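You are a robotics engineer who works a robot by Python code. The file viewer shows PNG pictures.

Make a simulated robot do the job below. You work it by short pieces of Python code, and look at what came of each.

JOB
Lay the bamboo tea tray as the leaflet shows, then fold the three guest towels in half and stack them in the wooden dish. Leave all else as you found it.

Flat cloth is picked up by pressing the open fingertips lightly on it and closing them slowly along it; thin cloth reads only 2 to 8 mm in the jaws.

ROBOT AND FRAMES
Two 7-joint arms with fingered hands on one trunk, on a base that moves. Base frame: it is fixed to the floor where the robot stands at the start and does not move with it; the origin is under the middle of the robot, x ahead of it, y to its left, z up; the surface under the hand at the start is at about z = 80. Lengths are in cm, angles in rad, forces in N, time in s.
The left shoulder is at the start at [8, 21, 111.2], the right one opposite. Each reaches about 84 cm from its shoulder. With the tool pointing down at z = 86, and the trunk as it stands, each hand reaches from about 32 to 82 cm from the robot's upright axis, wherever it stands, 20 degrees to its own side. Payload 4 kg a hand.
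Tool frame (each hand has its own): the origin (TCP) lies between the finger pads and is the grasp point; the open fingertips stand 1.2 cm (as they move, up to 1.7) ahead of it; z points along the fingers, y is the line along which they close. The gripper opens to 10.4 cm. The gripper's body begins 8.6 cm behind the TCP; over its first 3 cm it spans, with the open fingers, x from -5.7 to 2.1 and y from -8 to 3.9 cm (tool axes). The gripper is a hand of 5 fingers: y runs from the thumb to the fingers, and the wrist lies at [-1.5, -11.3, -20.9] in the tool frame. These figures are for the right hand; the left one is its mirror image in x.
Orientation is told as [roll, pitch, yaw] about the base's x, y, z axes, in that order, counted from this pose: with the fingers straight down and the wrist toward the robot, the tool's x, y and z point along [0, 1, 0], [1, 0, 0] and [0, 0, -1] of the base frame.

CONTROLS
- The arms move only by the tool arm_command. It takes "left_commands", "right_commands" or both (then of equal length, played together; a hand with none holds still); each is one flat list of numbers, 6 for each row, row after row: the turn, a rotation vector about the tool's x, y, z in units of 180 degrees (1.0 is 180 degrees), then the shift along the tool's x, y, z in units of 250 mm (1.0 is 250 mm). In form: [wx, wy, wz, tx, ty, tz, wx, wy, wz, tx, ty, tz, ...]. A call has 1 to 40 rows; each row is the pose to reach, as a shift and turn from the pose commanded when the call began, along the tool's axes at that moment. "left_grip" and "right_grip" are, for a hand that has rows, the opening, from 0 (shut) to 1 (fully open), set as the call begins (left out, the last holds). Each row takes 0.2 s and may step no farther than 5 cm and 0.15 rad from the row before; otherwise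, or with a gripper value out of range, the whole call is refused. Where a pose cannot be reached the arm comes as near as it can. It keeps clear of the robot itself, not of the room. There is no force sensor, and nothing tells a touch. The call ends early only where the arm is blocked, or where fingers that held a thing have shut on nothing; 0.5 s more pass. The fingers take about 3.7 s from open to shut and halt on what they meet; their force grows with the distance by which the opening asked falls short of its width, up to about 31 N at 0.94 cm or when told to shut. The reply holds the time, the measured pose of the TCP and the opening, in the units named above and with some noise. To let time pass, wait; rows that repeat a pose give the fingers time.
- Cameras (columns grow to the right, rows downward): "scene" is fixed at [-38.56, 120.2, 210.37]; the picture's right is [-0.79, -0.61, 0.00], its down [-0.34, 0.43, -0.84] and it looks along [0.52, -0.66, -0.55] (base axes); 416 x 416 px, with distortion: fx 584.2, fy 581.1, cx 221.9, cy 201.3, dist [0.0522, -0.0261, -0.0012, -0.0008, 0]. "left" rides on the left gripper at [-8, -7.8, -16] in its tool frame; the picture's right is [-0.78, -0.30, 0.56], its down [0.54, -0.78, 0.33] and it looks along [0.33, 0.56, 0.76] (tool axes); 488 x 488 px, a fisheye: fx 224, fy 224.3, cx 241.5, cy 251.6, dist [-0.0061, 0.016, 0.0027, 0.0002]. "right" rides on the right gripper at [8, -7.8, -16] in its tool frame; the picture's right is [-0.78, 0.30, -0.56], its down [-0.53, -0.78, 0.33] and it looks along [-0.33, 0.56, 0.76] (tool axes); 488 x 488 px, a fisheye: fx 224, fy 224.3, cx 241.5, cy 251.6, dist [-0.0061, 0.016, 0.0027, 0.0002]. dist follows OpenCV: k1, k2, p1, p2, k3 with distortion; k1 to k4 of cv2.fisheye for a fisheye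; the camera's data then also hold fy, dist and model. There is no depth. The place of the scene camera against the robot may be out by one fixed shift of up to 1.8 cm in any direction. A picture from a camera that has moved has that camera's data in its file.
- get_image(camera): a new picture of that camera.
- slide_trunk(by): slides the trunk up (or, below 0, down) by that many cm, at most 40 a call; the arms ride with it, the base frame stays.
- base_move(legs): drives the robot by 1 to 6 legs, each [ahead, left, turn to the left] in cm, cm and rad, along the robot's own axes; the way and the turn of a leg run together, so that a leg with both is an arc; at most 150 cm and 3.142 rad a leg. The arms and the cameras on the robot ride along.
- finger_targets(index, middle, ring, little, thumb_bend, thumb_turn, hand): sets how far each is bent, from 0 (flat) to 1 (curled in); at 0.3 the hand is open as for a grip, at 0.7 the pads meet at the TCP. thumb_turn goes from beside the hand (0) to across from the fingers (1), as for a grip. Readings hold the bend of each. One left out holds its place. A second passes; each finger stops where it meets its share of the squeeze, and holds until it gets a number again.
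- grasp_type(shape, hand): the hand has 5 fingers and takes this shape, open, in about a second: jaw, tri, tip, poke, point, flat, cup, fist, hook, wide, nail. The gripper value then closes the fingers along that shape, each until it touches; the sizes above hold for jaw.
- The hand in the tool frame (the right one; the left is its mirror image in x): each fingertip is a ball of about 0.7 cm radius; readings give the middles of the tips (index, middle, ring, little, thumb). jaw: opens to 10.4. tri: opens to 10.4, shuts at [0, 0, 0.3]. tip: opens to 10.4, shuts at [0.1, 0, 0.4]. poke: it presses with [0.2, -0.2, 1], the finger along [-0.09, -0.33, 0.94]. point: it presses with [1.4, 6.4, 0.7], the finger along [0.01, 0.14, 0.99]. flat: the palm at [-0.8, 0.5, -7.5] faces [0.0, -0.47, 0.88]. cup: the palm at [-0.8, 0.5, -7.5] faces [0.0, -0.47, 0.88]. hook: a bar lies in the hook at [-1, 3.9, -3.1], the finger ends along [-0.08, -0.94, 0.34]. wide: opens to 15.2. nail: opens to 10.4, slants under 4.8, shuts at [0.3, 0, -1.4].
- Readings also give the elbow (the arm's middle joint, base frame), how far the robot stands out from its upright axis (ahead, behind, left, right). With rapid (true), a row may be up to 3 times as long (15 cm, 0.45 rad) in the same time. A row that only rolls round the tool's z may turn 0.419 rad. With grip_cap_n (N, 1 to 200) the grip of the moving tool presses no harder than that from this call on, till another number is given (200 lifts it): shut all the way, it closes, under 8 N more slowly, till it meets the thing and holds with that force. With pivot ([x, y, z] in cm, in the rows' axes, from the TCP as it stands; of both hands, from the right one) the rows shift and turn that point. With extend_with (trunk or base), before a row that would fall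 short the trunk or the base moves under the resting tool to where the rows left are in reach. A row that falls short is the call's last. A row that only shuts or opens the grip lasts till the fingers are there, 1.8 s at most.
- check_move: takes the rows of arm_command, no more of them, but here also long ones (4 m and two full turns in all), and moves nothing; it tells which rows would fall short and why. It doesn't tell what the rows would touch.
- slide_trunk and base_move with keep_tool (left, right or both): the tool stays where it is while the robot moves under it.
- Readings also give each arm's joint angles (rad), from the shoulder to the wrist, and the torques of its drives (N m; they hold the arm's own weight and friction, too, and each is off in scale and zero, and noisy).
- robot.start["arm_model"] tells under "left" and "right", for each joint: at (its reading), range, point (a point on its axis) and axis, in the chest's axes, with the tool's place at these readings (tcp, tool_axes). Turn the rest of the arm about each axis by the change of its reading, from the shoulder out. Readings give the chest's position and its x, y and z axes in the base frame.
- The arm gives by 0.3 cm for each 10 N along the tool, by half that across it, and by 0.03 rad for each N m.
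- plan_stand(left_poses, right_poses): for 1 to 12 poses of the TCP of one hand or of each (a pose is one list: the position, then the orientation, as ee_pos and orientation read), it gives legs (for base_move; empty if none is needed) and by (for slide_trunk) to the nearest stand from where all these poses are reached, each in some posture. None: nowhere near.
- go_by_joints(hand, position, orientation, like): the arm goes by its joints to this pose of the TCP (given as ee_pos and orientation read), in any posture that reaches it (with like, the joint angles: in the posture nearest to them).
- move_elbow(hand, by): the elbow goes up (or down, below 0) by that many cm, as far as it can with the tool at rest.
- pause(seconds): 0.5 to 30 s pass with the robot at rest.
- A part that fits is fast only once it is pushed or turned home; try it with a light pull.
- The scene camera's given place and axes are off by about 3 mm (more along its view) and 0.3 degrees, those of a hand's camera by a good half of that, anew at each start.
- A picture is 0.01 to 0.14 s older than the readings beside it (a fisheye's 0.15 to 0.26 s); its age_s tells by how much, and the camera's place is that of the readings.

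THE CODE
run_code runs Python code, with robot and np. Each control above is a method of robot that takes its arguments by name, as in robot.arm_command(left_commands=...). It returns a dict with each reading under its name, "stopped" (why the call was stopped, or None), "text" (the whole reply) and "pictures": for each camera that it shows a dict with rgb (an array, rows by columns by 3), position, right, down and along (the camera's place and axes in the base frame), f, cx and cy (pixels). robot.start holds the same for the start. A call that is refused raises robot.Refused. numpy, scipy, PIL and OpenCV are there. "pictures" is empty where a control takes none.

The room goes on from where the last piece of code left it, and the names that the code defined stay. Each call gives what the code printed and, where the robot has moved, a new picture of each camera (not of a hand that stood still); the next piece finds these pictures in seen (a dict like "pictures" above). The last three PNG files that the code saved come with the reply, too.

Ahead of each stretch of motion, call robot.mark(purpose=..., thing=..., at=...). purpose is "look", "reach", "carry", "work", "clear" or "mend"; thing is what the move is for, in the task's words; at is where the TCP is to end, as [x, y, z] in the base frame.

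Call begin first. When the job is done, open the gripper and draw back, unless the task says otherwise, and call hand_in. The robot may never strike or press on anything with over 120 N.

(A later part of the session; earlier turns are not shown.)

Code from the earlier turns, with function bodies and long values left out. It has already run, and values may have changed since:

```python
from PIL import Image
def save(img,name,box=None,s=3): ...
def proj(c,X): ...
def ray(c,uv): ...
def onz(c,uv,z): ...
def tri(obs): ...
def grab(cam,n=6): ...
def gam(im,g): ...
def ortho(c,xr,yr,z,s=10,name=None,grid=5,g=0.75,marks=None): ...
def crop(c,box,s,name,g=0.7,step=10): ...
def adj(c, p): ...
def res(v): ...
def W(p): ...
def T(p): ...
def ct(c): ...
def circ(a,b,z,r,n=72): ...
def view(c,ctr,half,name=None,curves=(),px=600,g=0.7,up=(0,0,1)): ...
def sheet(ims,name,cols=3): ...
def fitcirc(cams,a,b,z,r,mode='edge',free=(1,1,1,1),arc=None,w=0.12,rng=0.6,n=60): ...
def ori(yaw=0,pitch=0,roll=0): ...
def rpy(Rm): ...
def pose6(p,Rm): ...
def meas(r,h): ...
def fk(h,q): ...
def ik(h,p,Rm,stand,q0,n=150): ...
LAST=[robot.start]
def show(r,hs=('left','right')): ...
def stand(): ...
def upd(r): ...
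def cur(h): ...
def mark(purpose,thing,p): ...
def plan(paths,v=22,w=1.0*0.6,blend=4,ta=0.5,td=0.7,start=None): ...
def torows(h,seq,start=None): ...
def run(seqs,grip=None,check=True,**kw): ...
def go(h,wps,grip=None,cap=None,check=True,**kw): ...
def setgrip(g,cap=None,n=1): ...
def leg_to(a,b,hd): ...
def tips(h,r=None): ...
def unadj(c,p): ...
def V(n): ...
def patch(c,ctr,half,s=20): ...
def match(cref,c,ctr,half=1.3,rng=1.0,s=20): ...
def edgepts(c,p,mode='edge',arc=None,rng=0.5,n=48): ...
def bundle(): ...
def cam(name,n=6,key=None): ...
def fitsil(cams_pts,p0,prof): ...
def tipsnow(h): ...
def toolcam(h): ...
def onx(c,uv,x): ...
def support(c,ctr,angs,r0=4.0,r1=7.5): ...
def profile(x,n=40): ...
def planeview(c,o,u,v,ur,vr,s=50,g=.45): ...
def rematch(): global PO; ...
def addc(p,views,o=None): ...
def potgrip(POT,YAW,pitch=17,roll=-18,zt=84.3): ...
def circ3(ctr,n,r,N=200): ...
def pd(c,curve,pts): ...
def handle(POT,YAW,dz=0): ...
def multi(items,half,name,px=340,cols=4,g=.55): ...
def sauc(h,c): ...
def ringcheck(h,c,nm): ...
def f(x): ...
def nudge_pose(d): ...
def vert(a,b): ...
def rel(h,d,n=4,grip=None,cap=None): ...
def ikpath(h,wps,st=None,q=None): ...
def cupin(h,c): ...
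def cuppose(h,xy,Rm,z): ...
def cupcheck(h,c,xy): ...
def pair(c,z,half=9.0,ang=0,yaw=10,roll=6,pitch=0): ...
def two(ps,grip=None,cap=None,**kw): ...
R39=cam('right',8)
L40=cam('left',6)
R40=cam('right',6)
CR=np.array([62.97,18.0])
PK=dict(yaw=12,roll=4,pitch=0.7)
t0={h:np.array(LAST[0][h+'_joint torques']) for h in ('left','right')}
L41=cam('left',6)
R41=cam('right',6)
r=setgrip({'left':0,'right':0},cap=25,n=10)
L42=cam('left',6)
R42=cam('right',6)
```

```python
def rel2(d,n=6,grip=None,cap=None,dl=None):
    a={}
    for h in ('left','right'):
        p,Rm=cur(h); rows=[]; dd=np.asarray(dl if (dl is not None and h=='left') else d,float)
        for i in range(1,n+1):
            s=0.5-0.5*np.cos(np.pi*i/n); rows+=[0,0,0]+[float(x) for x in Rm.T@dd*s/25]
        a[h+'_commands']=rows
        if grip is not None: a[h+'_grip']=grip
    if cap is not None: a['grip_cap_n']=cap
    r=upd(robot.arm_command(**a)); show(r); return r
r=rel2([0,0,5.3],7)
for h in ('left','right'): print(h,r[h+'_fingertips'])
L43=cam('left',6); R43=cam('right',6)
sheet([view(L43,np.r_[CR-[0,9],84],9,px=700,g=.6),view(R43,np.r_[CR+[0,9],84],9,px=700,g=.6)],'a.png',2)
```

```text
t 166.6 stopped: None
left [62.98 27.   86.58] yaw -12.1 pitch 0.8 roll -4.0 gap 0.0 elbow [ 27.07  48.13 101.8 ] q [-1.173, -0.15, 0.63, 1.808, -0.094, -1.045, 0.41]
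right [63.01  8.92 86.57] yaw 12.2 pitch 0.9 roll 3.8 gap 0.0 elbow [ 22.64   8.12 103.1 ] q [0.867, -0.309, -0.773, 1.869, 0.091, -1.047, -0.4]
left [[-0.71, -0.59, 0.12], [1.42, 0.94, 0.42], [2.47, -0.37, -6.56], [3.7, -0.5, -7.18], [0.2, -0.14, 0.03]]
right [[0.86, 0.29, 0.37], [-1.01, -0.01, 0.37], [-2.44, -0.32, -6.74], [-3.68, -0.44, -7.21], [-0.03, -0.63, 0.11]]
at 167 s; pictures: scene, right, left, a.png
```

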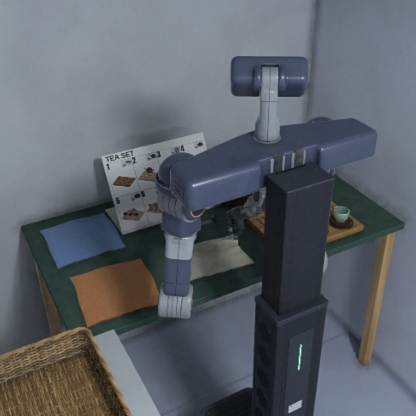

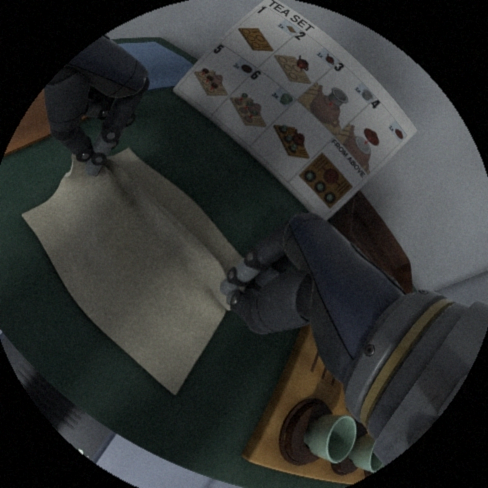

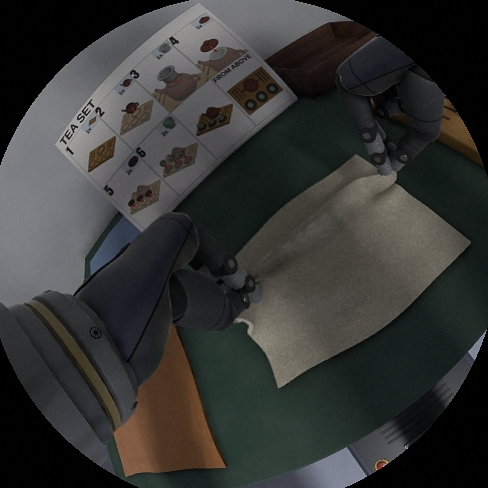

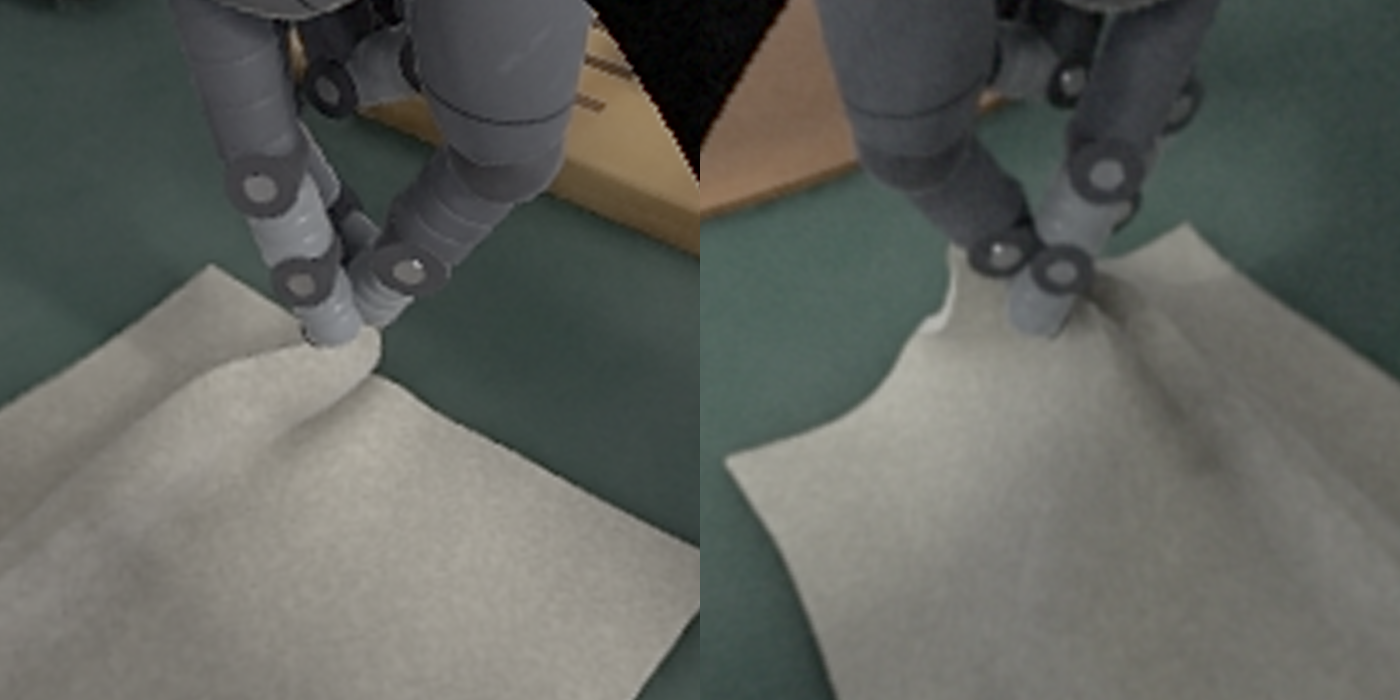

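```python
mark('work','cream towel',np.r_[CR+[0,9],98])
r=two([pair(CR,98,**PK)],v=9)
for h in ('left','right'): print(h,r[h+'_fingertips'])
L44=cam('left',6); R44=cam('right',6); S44=cam('scene',6)
sheet([view(L44,np.r_[CR-[0,3],91],17,px=700,g=.6),view(R44,np.r_[CR+[0,3],91],17,px=700,g=.6),view(S44,np.r_[CR,90],22,px=700,g=.7)],'a.png',2)
```

```text
t 169.1 stopped: None
left [62.99 27.   98.05] yaw -11.6 pitch 0.8 roll -4.0 gap 0.0 elbow [ 29.68  42.07 101.2 ] q [-1.101, 0.066, 0.661, 2.073, -0.126, -1.466, 0.22]
right [62.98  8.97 97.99] yaw 12.2 pitch 0.5 roll 4.1 gap 0.03 elbow [ 27.73   1.6  101.3 ] q [0.831, -0.037, -0.937, 2.143, 0.099, -1.477, -0.072]
left [[-0.71, -0.59, 0.12], [1.42, 0.94, 0.42], [2.47, -0.37, -6.56], [3.7, -0.5, -7.18], [0.18, 0.06, 0.03]]
right [[0.79, -0.18, 0.16], [-0.88, 0.15, 0.37], [-2.55, -0.64, -6.19], [-3.63, -0.64, -6.77], [-0.17, -0.53, -0.2]]
at 169 s; pictures: scene, right, left, a.png
```

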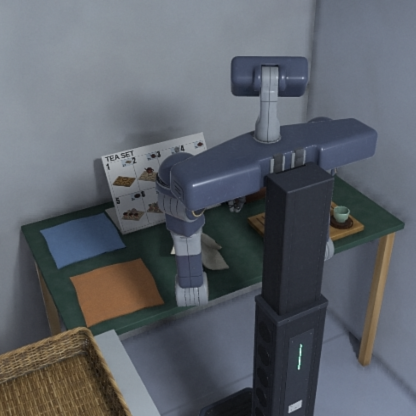

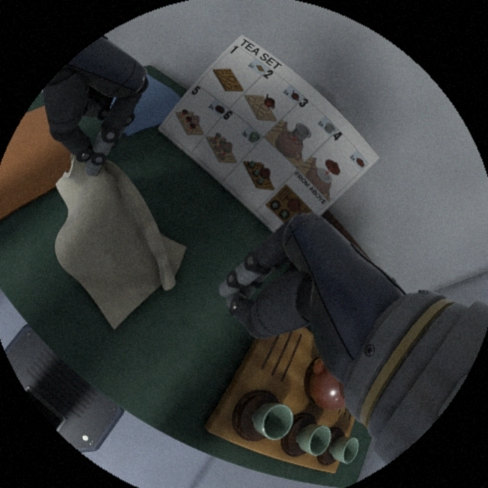

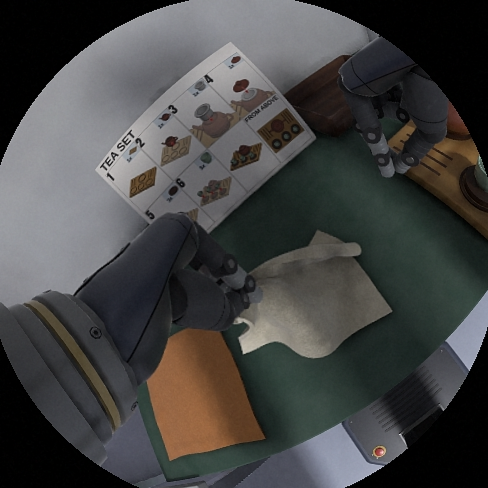

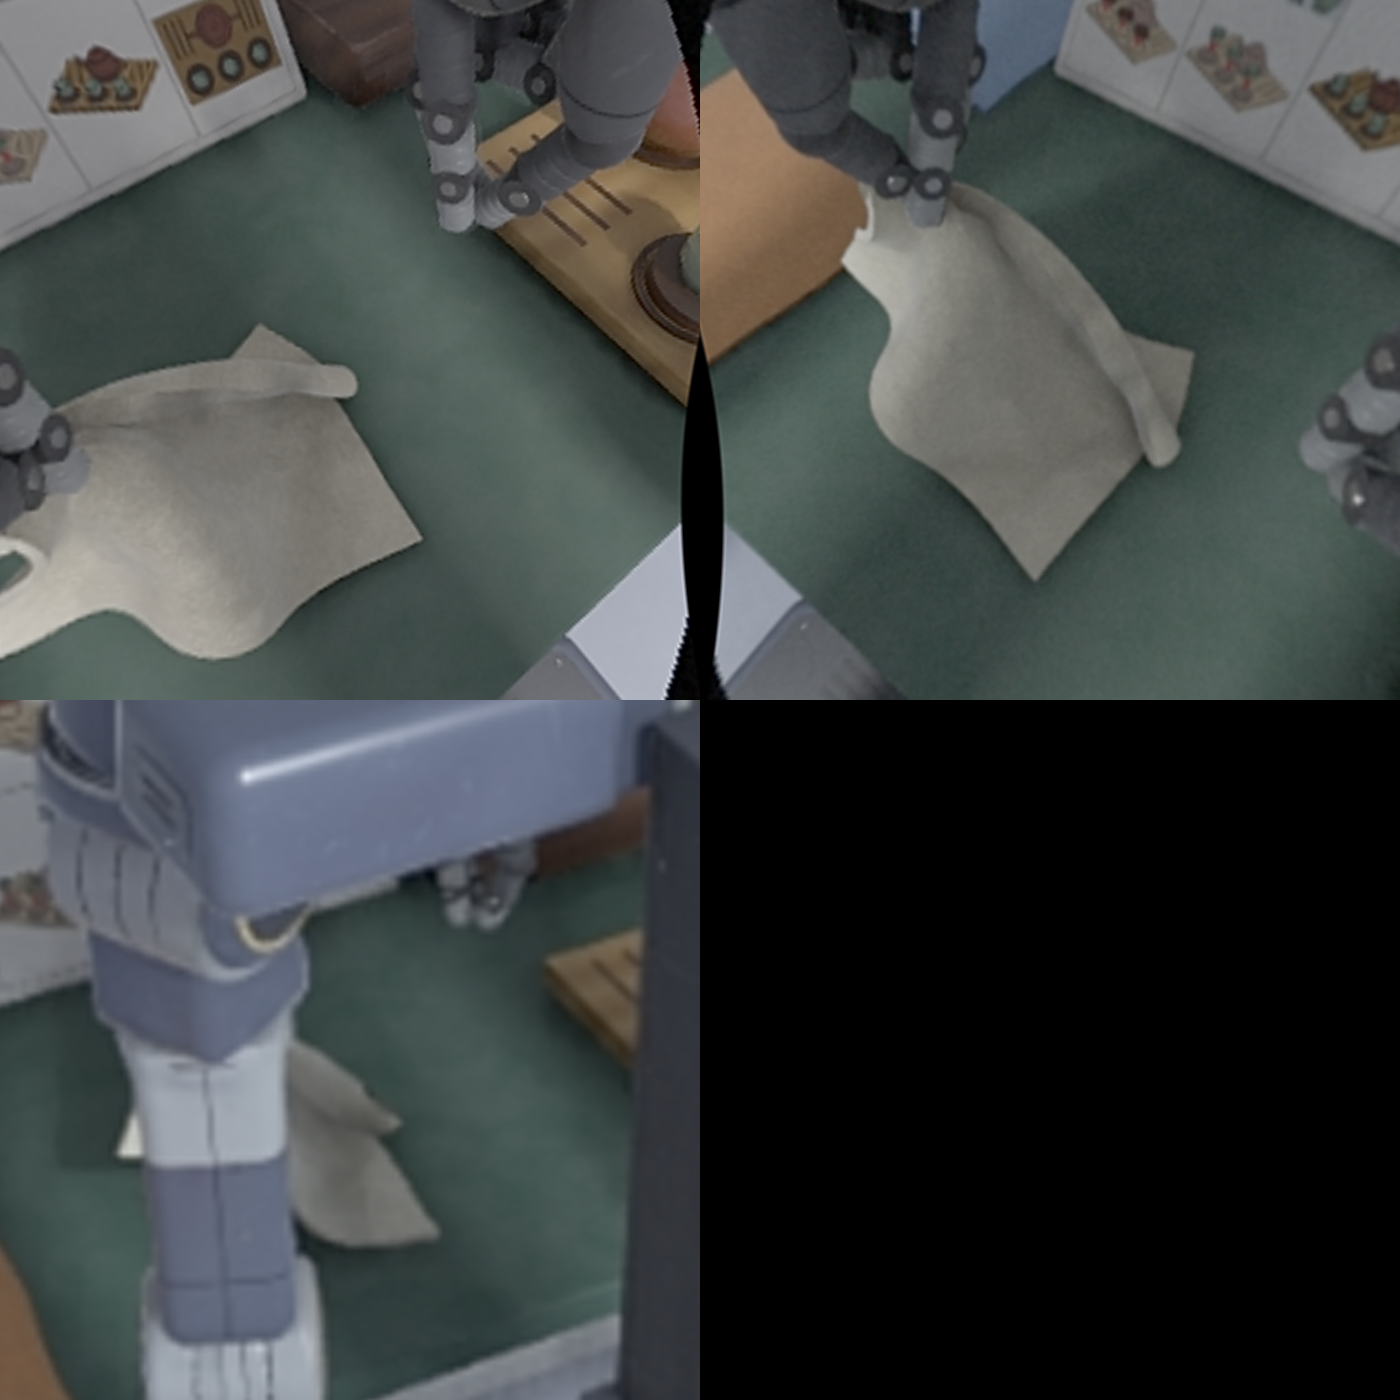

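```python
cs=cam('scene',4); cl=cam('left',3); cr=cam('right',3)
print(stand(), cur('left')[0], cur('right')[0])
```

```text
(np.float64(22.45549785447041), np.float64(21.832707484594636), np.float64(-0.13397382085066756), 131.23) [62.99 27.   98.05] [62.98  8.97 97.99]
at 169 s; pictures: none, as the robot has not moved
```

```python
a=view(cs,(63,18,87),24,px=600); b=view(cl,(63,22,88),22,px=600); c=view(cr,(63,18,88),22,px=600)
sheet([a,b,c],'v.png',3)
Image.fromarray(np.hstack([gam(cl['rgb'],.7),gam(cr['rgb'],.7)]).astype(np.uint8)).resize((1464,732),Image.LANCZOS).save('w.png')
Image.fromarray(gam(cs['rgb'],.75).astype(np.uint8)).resize((1040,1040),Image.LANCZOS).save('s.png')
print(LAST[0]['text'])
```

```text
t: 169.1
left_ee_pos: [68.53, -0.12, 98.05]
left_orientation: [-0.07, -0.014, -0.609]
left_finger_gap: 0.0
left_shape: tri
left_bend: [0.73, 0.68, 1.0, 1.0, 0.74, 1.0]
left_fingertips: [[-0.71, -0.59, 0.12], [1.42, 0.94, 0.42], [2.47, -0.37, -6.56], [3.7, -0.5, -7.18], [0.18, 0.06, 0.03]]
left_joint angles: [-1.101, 0.066, 0.661, 2.073, -0.126, -1.466, 0.22]
left_joint torques: [-0.65, 4.57, -0.43, 6.2, -0.19, 0.84, -0.05]
left_elbow: [43.9, 26.9, 101.2]
right_ee_pos: [61.39, -16.67, 97.99]
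right_orientation: [0.072, -0.009, -0.194]
right_finger_gap: 0.03
right_shape: tri
right_bend: [0.71, 0.72, 1.0, 1.0, 0.66, 1.0]
right_fingertips: [[0.79, -0.18, 0.16], [-0.88, 0.15, 0.37], [-2.55, -0.64, -6.19], [-3.63, -0.64, -6.77], [-0.17, -0.53, -0.2]]
right_joint angles: [0.831, -0.037, -0.937, 2.143, 0.099, -1.477, -0.072]
right_joint torques: [0.79, 3.44, -0.42, 5.29, 0.15, 0.89, -0.05]
right_elbow: [26.1, -9.5, 101.3]
left joints allow a turn about the tool's z of: [1.396, -3.491]
right joints allow a turn about the tool's z of: [1.047, -3.84]
trunk travel left (down, up): [-68.7, 15.3]
robot x, y, heading: [29.26, 11.17, -0.409]
stands out: [46.0, 27.0, 30.0, 30.0]
chest position: [29.56, 11.23, 131.23]
chest axes: [[0.9178, -0.3971, -0.0015], [0.3971, 0.9178, 0.0002], [0.0013, -0.0008, 1.0]]
at 169 s; pictures: v.png, w.png, s.png
```

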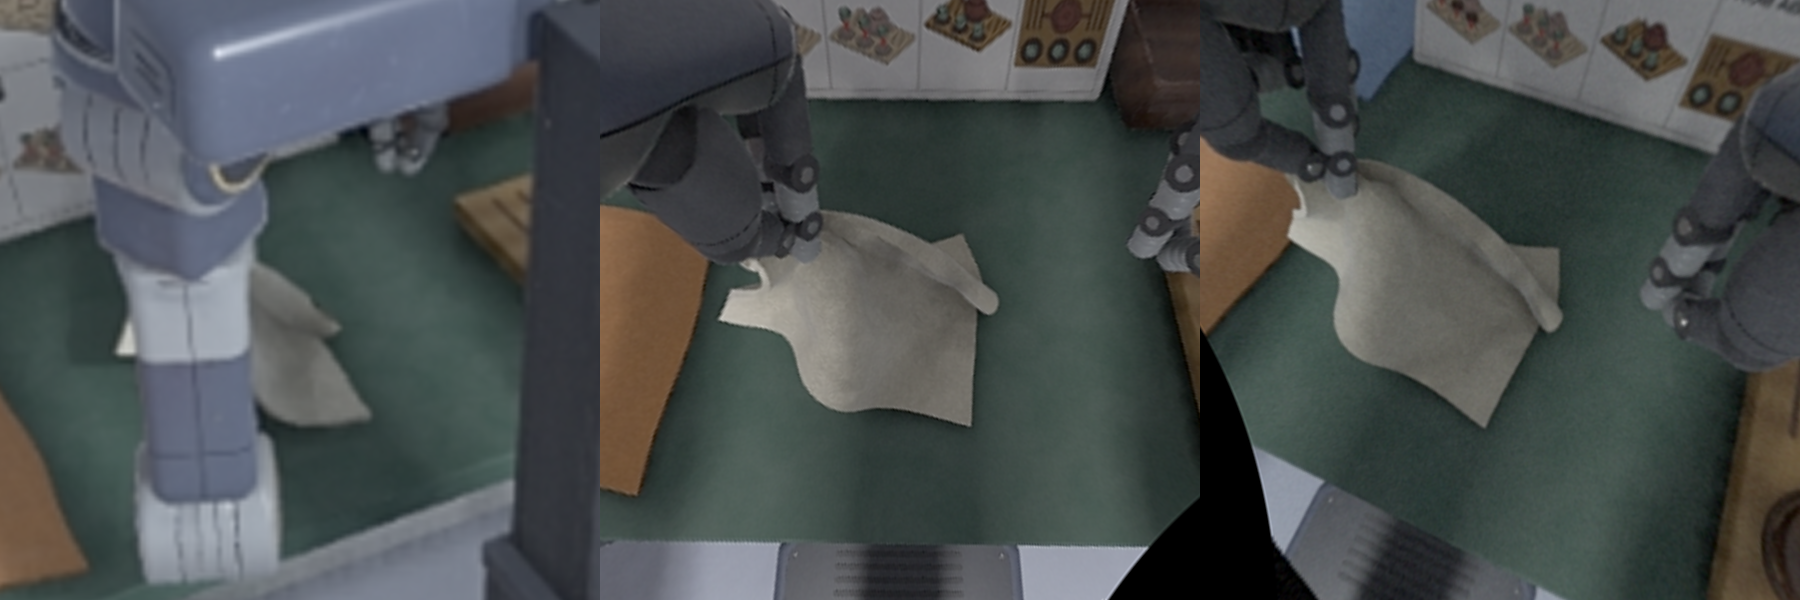

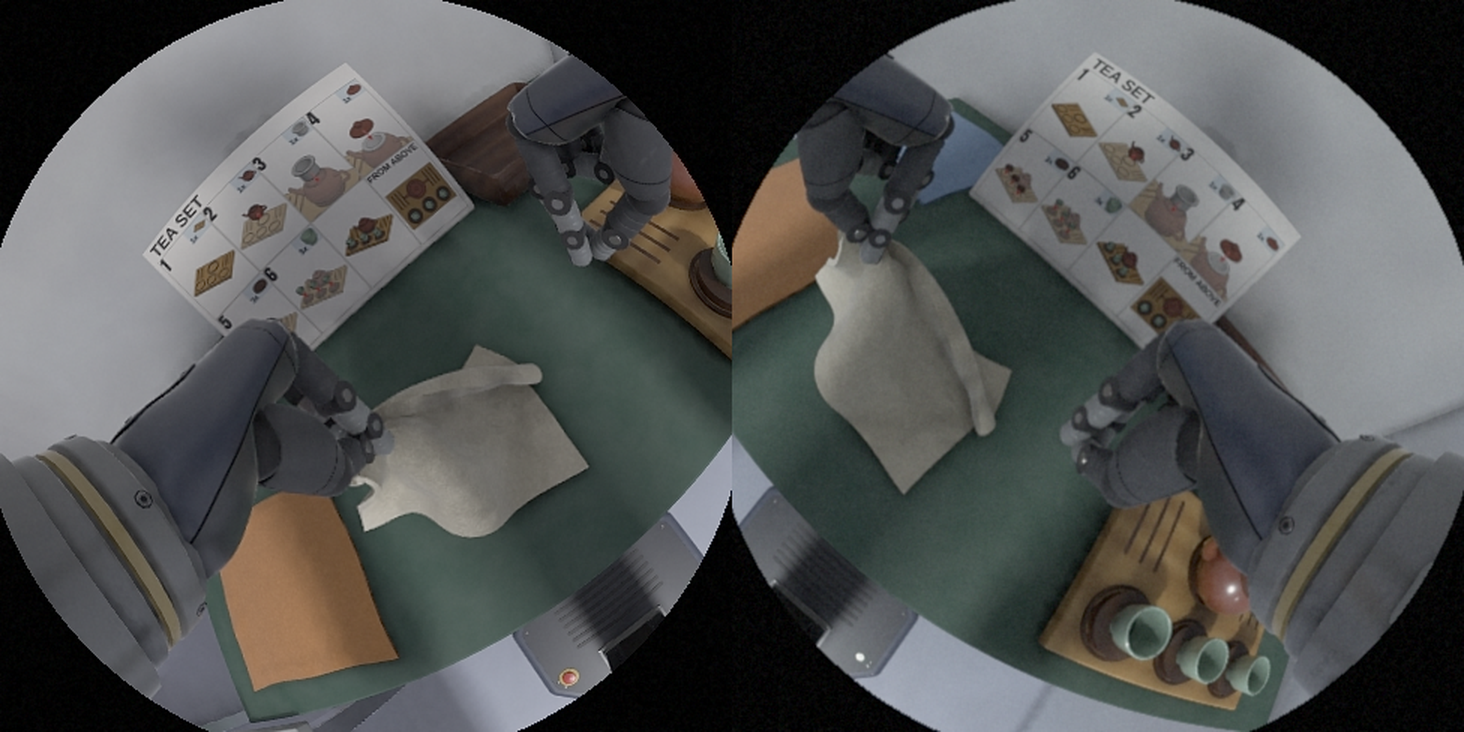

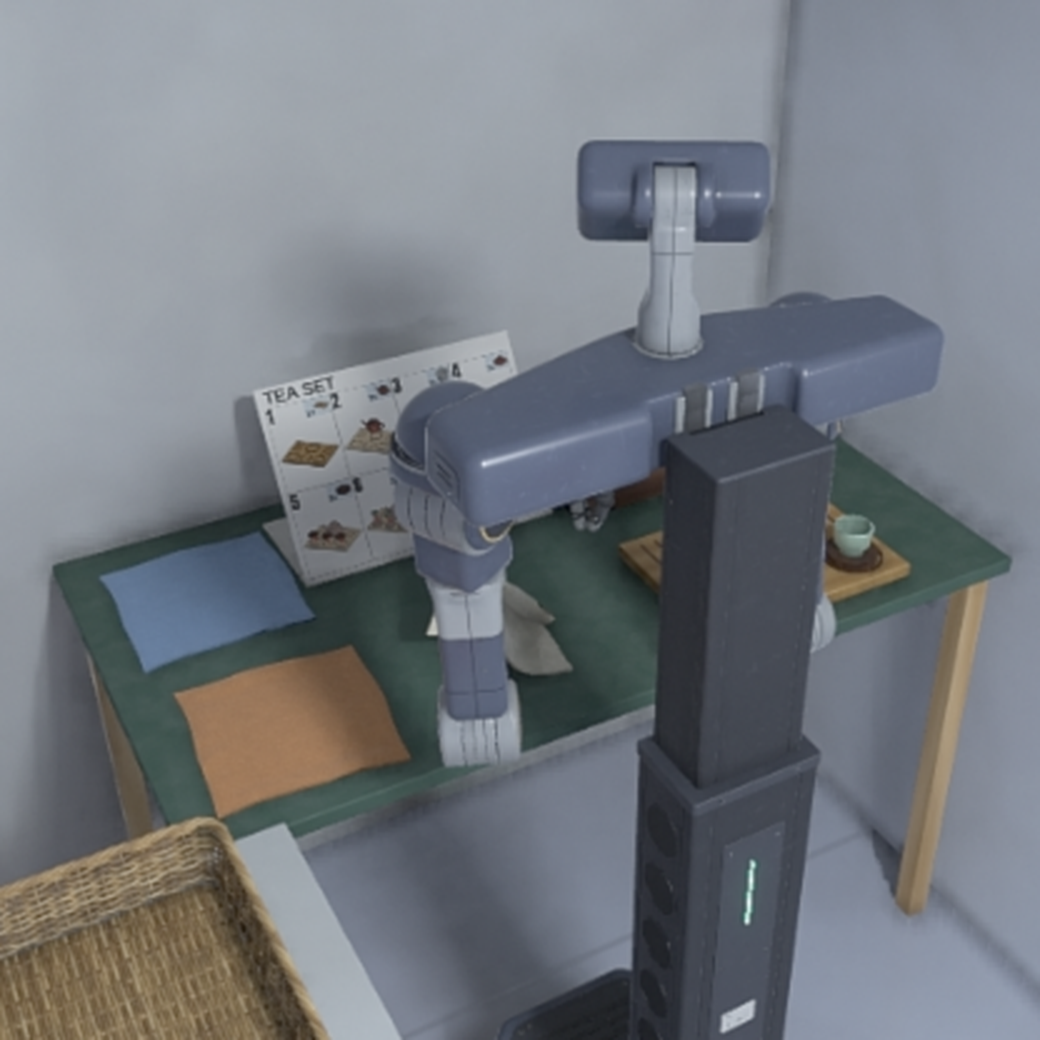

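```python
b=view(cl,(63,18,86),14,px=800); c=view(cr,(63,18,86),14,px=800)
sheet([b,c],'v.png',2)
VB,VC=b[1],c[1]
```

```text
at 169 s; pictures: v.png
```

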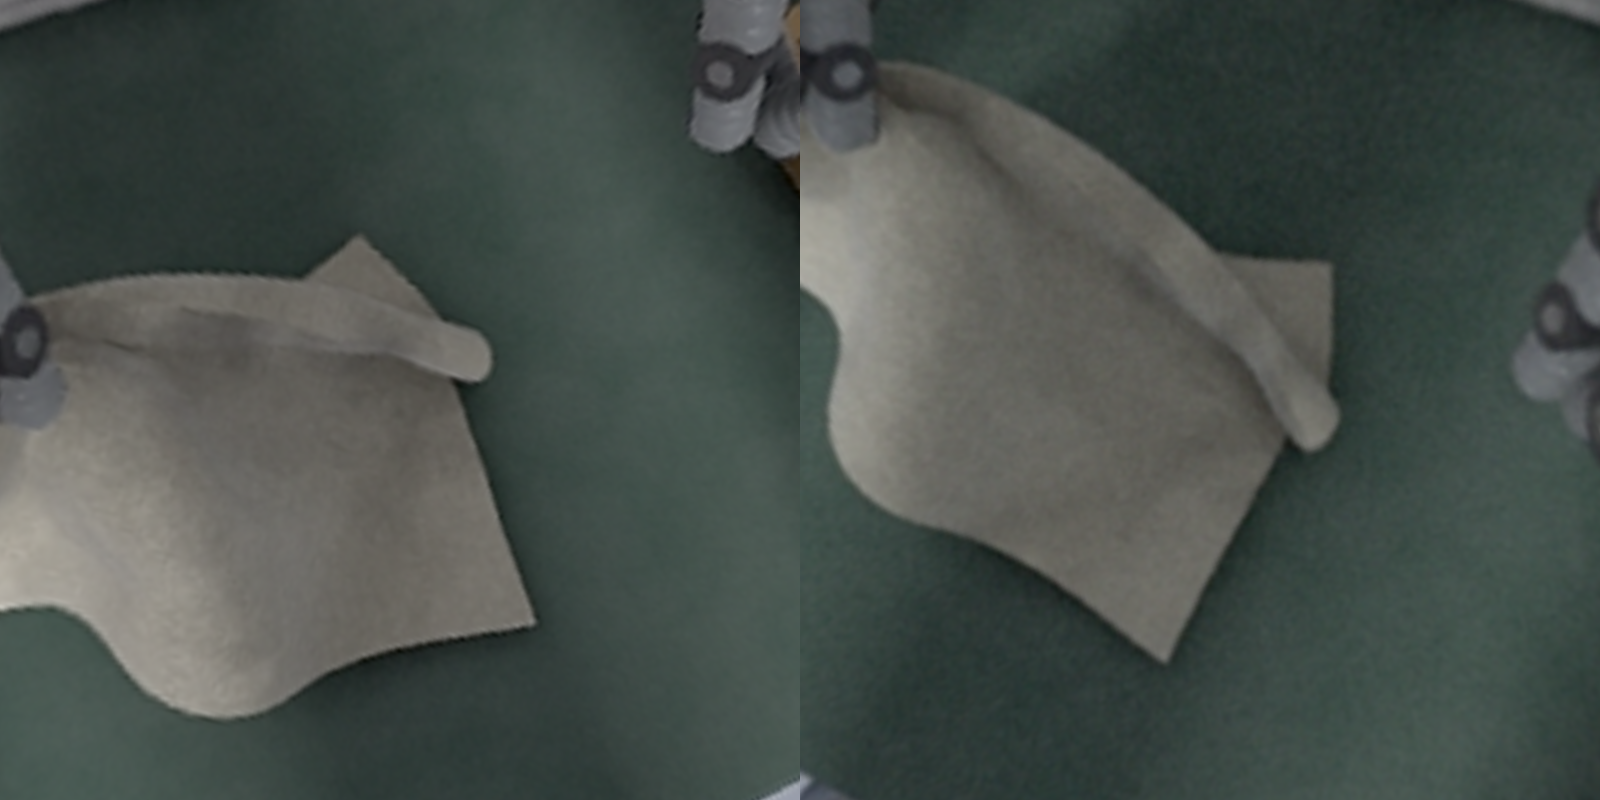

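```python
for n,p,q in [('near',(536,624),(367,664)),('far',(361,234),(533,263)),('ridge end',(491,358),(532,437)),('rn',(478,382),(510,451)),('rf',(478,330),(539,412)),('base',(455,380),(487,440))]:
    print(n,tri([(VB,p),(VC,q)]))
# ridge crest: match along epipolar lines
L=np.array([(60,315),(120,298),(180,292),(240,296),(300,305),(360,322),(420,340),(470,353)],float)
Rr=np.array([(80,80),(150,105),(230,150),(310,203),(380,262),(440,322),(490,385),(520,428)],float)
from scipy.interpolate import interp1d
fR=interp1d(np.arange(len(Rr)),Rr,axis=0)
for p in L:
    best=min(((tri([(VB,p),(VC,fR(t))]),t) for t in np.linspace(0,7,141)),key=lambda x:x[0][1][0]); print(p,best)
print(cl['position'],cr['position'])
```

```text
near (array([54.51, 15.88, 80.  ]), [0.09, 0.09])
far (array([72.86, 15.78, 80.53]), [0.1, 0.1])
ridge end (array([64.92, 13.15, 81.39]), [0.16, 0.16])
rn (array([64.57, 13.75, 79.89]), [0.1, 0.1])
rf (array([65.99, 13.25, 81.81]), [0.04, 0.04])
base (array([64.61, 14.78, 80.6 ]), [0.08, 0.08])
[ 60. 315.] ((array([62.56, 25.12, 99.66]), [0.01, 0.01]), np.float64(0.0))
[120. 298.] ((array([63.7 , 24.27, 97.6 ]), [0.0, 0.0]), np.float64(1.2000000000000002))
[180. 292.] ((array([64.33, 23.15, 95.86]), [0.0, 0.0]), np.float64(2.0500000000000003))
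[240. 296.] ((array([65.58, 21.85, 92.32]), [0.0, 0.0]), np.float64(3.0500000000000003))
[300. 305.] ((array([66.18, 20.16, 89.25]), [0.0, 0.0]), np.float64(3.95))
[360. 322.] ((array([66.93, 17.99, 84.62]), [0.0, 0.0]), np.float64(5.0))
[420. 340.] ((array([66.53, 15.61, 81.63]), [0.01, 0.01]), np.float64(5.95))
[470. 353.] ((array([65.42, 13.8 , 81.06]), [0.01, 0.01]), np.float64(6.95))
[ 53.69  21.92 114.39] [ 53.59  14.09 114.7 ]
at 169 s; pictures: none, as the robot has not moved
```

```python
P=pair([63.6,25.5],89,half=8.6,**PK)
mark('mend','cream guest towel',P['right'][0])
seq=plan({h:[P[h]] for h in P},v=12)
r=run(seq,{'right':5.5/10.4}); show(r)
cs=cam('scene',3); cl=cam('left',3); cr=cam('right',3)
b=view(cl,(63.5,24,82),17,px=800); c=view(cr,(63.5,24,82),17,px=800)
sheet([b,c],'v.png',2); VB,VC=b[1],c[1]
print(r['left_fingertips'],r['right_fingertips'])
```

```text
t 171.8 stopped: None
left [63.55 34.12 88.95] yaw -12.1 pitch 0.6 roll -4.1 gap 0.0 elbow [ 25.46  49.84 102.4 ] q [-1.096, -0.236, 0.789, 1.918, 0.134, -1.087, 0.169]
right [63.55 16.95 89.  ] yaw 12.2 pitch 0.5 roll 4.0 gap 5.38 elbow [ 24.63   4.51 102.  ] q [0.799, -0.19, -1.1, 1.855, -0.141, -1.108, 0.065]
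[[-0.71, -0.59, 0.12], [1.42, 0.94, 0.42], [2.47, -0.37, -6.56], [3.7, -0.5, -7.18], [0.18, 0.06, 0.03]] [[0.84, 3.48, 0.45], [-0.89, 3.37, 0.46], [-2.56, -0.71, -5.5], [-3.63, -0.82, -6.17], [-0.05, -3.65, 0.29]]
at 172 s; pictures: scene, right, left, v.png
```

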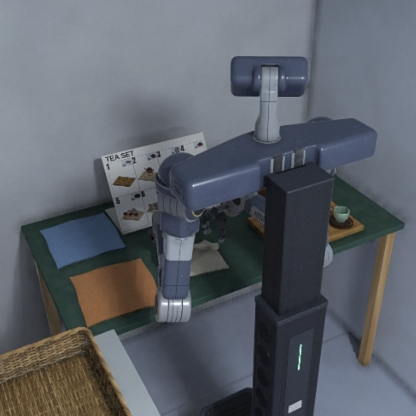

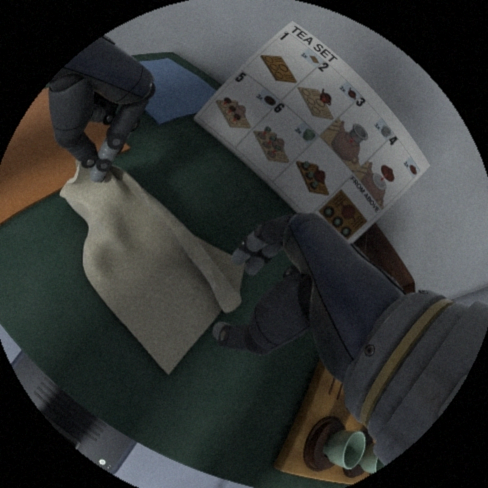

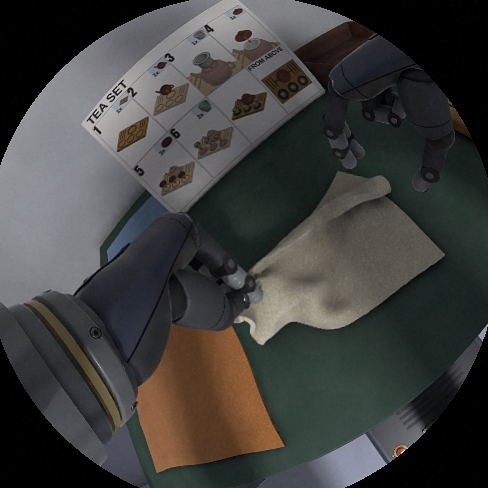

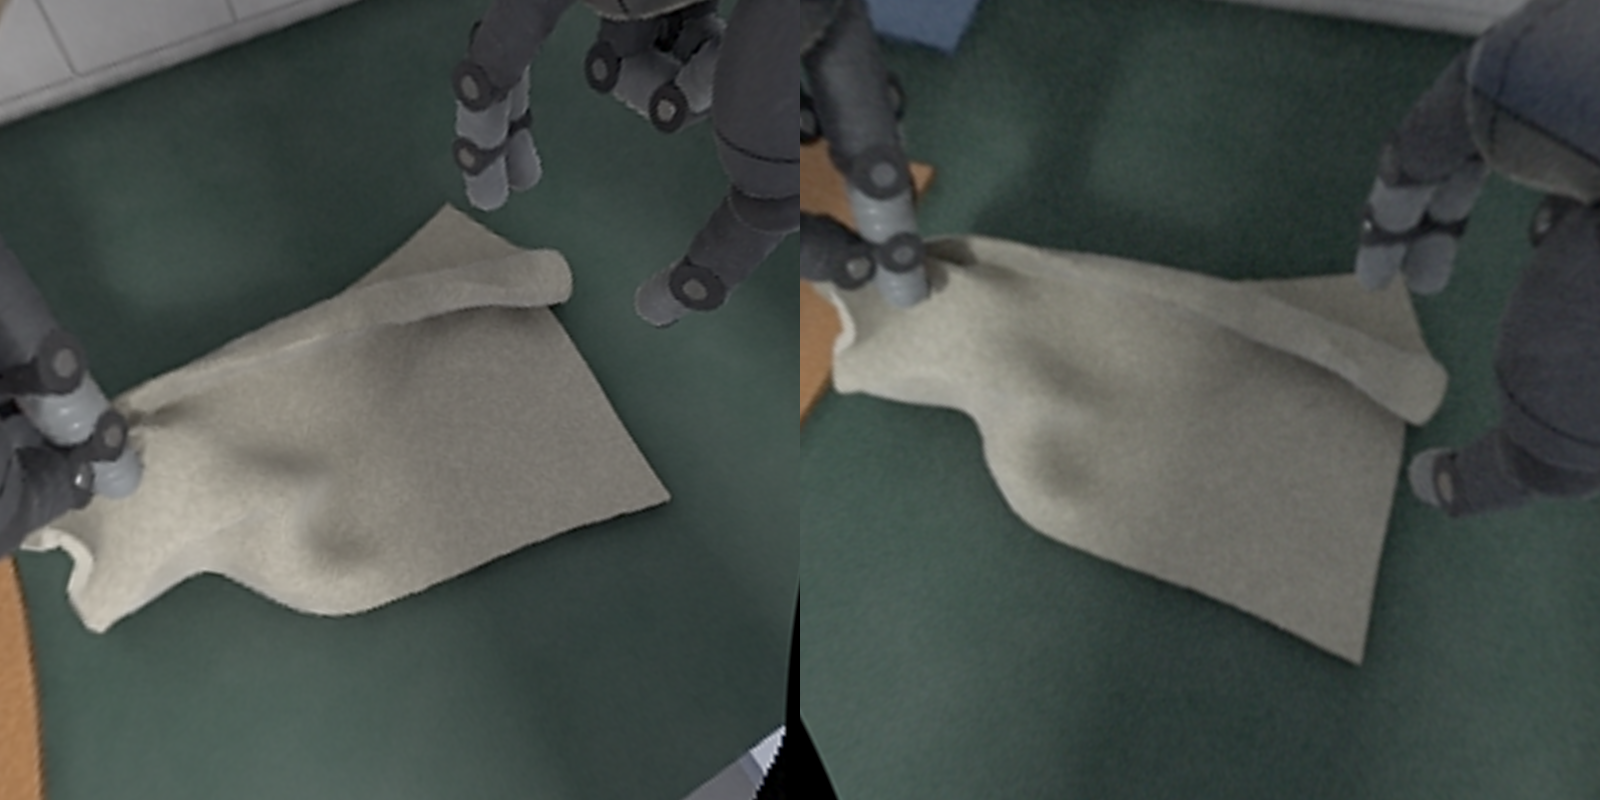

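```python
for n,p,q in [('near',(671,497),(561,665)),('far',(449,204),(600,271)),('ridge end',(571,278),(645,392)),('rn',(566,300),(628,422)),('rf',(555,252),(640,365)),('base',(551,309),(606,426)),('nl corner',(98,632),(38,390))]:
    print(n,tri([(VB,p),(VC,q)]))
L=np.array([(200,368),(280,338),(350,312),(420,290),(480,281),(540,277)],float)
Rr=np.array([(170,245),(260,265),(350,282),(440,306),(520,338),(580,368),(635,390)],float)
fR=interp1d(np.arange(len(Rr)),Rr,axis=0)
for p in L:
    best=min(((tri([(VB,p),(VC,fR(t))]),t) for t in np.linspace(0,6,121)),key=lambda x:x[0][1][0]); print(p,best)
o1=ortho(cl,(50,78),(8,42),80.3,s=24,grid=2); o2=ortho(cr,(50,78),(8,42),80.3,s=24,grid=2)
sheet([o1,o2],'o.png',2)
```

```text
near (array([54.61, 15.86, 80.49]), [0.01, 0.01])
far (array([72.92, 15.78, 80.34]), [0.01, 0.01])
ridge end (array([65.34, 14.06, 82.39]), [0.39, 0.39])
rn (array([64.91, 14.03, 80.65]), [0.12, 0.12])
rf (array([66.15, 14.64, 83.47]), [0.22, 0.22])
base (array([64.76, 14.89, 80.46]), [0.02, 0.02])
nl corner (array([59.8 , 36.67, 85.57]), [0.03, 0.03])
[200. 368.] ((array([63.21, 30.17, 91.27]), [0.0, 0.0]), np.float64(0.2))
[280. 338.] ((array([69.17, 27.15, 81.31]), [0.0, 0.0]), np.float64(2.1))
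[350. 312.] ((array([68.17, 23.96, 82.45]), [0.0, 0.0]), np.float64(2.8000000000000003))
[420. 290.] ((array([66.59, 21.33, 84.29]), [0.0, 0.0]), np.float64(3.5))
[480. 281.] ((array([66.63, 18.12, 82.7 ]), [0.0, 0.0]), np.float64(4.5))
[540. 277.] ((array([67.65, 13.09, 78.49]), [0.07, 0.07]), np.float64(6.0))
at 172 s; pictures: o.png
```

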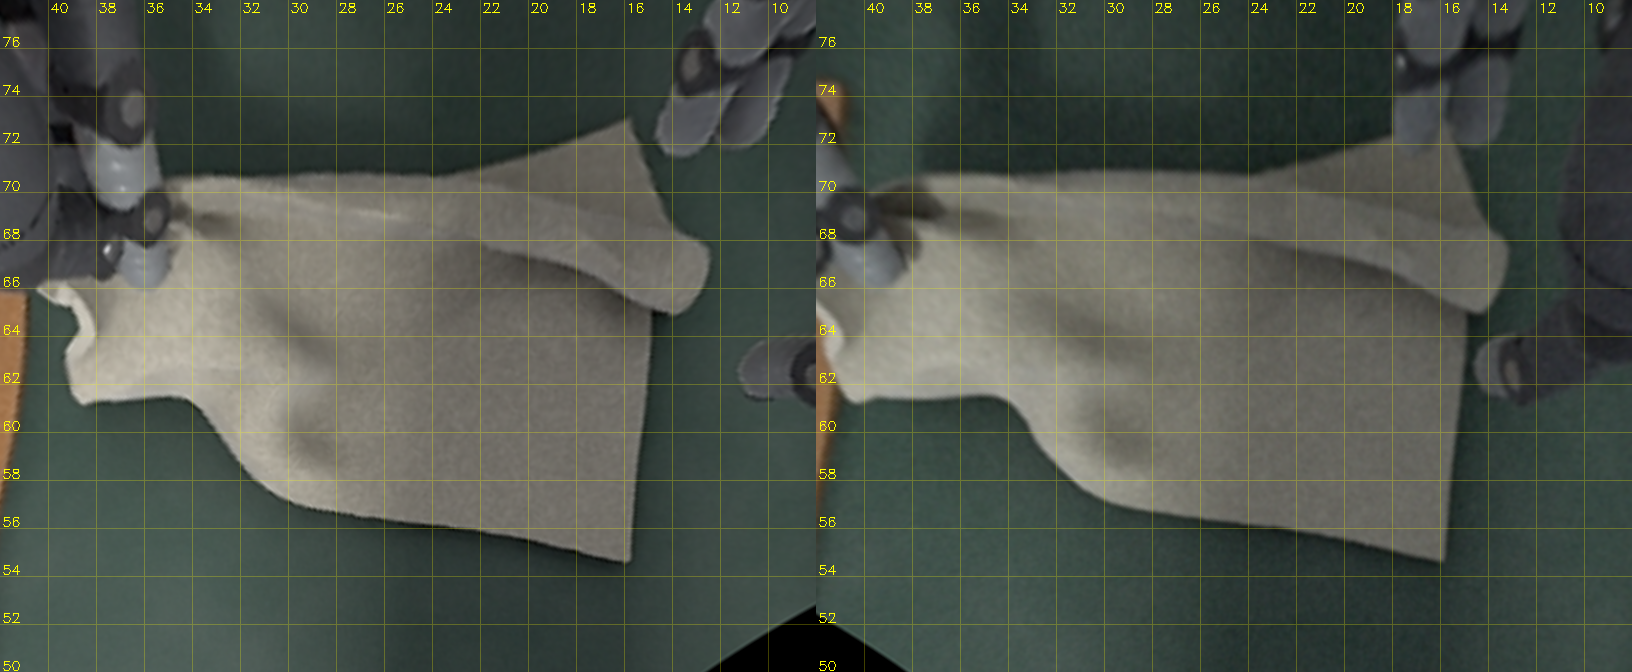

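```python
Rr_=ori(10,0.7,4)
mark('mend','cream guest towel',[67.1,17.3,81.3])
r=go('right',[([67.1,17.3,86.5],Rr_),([67.1,17.3,81.25],Rr_)],grip=3.9/10.4,v=[12,7],blend=2)
print(tips('right'))
cl=cam('left',2); cr=cam('right',2)
b=view(cl,(65,20,82),14,px=700); c=view(cr,(65,20,82),14,px=700)
sheet([b,c],'v.png',2)
```

```text
t 173.9 stopped: None
right [67.19 17.27 81.64] yaw 9.9 pitch 0.8 roll 4.1 gap 3.8 elbow [ 28.68   0.16 101.3 ] q [0.791, 0.002, -1.208, 1.536, -0.117, -0.883, 0.311]
[[69.59 18.68 81.38]
 [69.92 16.94 81.17]
 [66.92 14.23 86.93]
 [67.04 13.05 87.55]
 [64.49 16.97 81.27]]
at 174 s; pictures: scene, right, v.png
```

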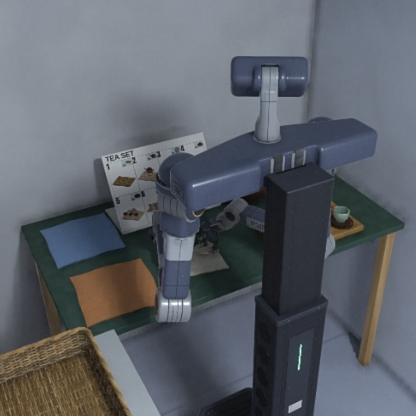

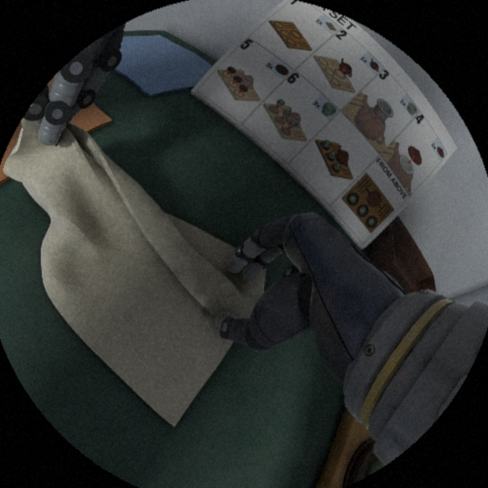

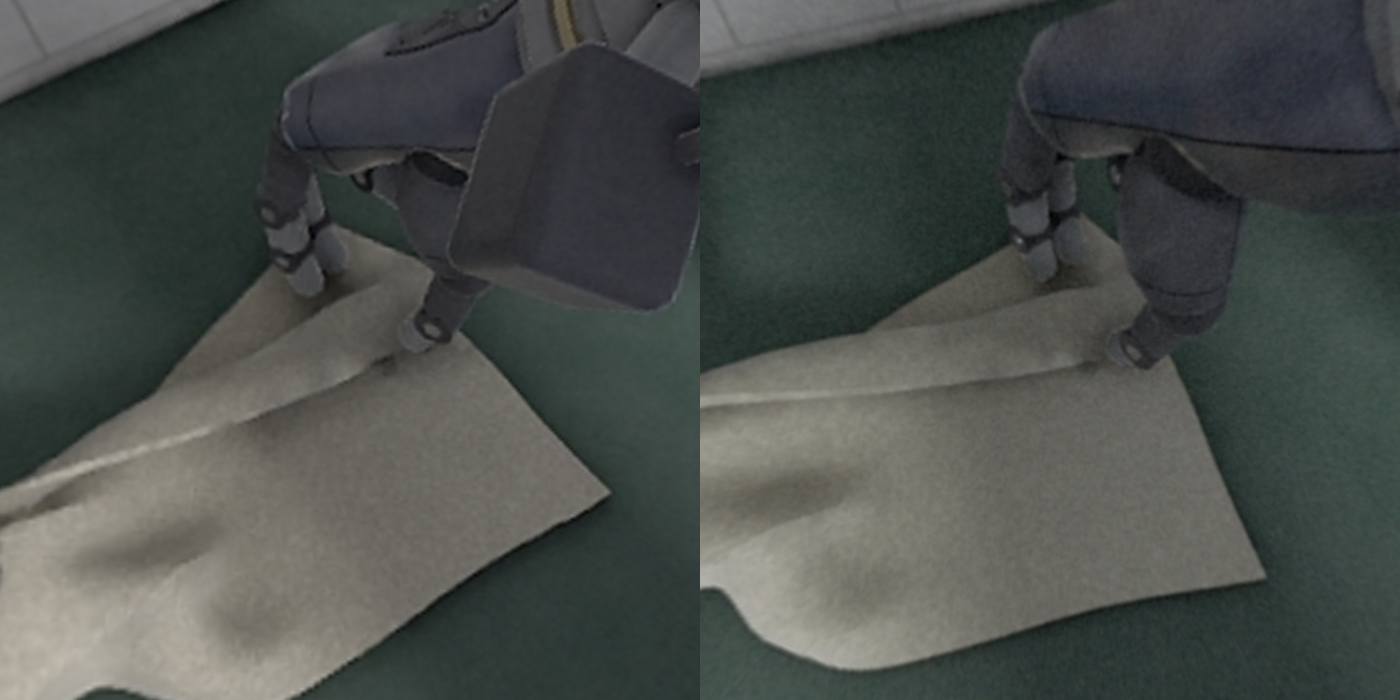

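```python
r=rel('right',[-0.3,0,0.05],n=10,grip=1.0)
print(tips('right'))
cl=cam('left',2); cr=cam('right',2)
b=view(cl,(65,20,82),15,px=700); c=view(cr,(65,20,82),15,px=700)
sheet([b,c],'v.png',2)
o1=ortho(cl,(48,80),(8,42),80.3,s=22,grid=2); o2=ortho(cr,(48,80),(8,42),80.3,s=22,grid=2)
sheet([o1,o2],'o.png',2)
```

```text
t 177.2 stopped: None
right [66.99 17.3  81.43] yaw 10.0 pitch 1.0 roll 4.0 gap 9.41 elbow [ 28.09   0.77 101.3 ] q [0.799, -0.026, -1.196, 1.539, -0.131, -0.871, 0.284]
[[72.52 19.24 81.33]
 [72.79 17.44 81.12]
 [66.71 14.27 86.72]
 [66.82 13.08 87.34]
 [61.01 16.38 81.21]]
at 178 s; pictures: scene, right, v.png, o.png
```

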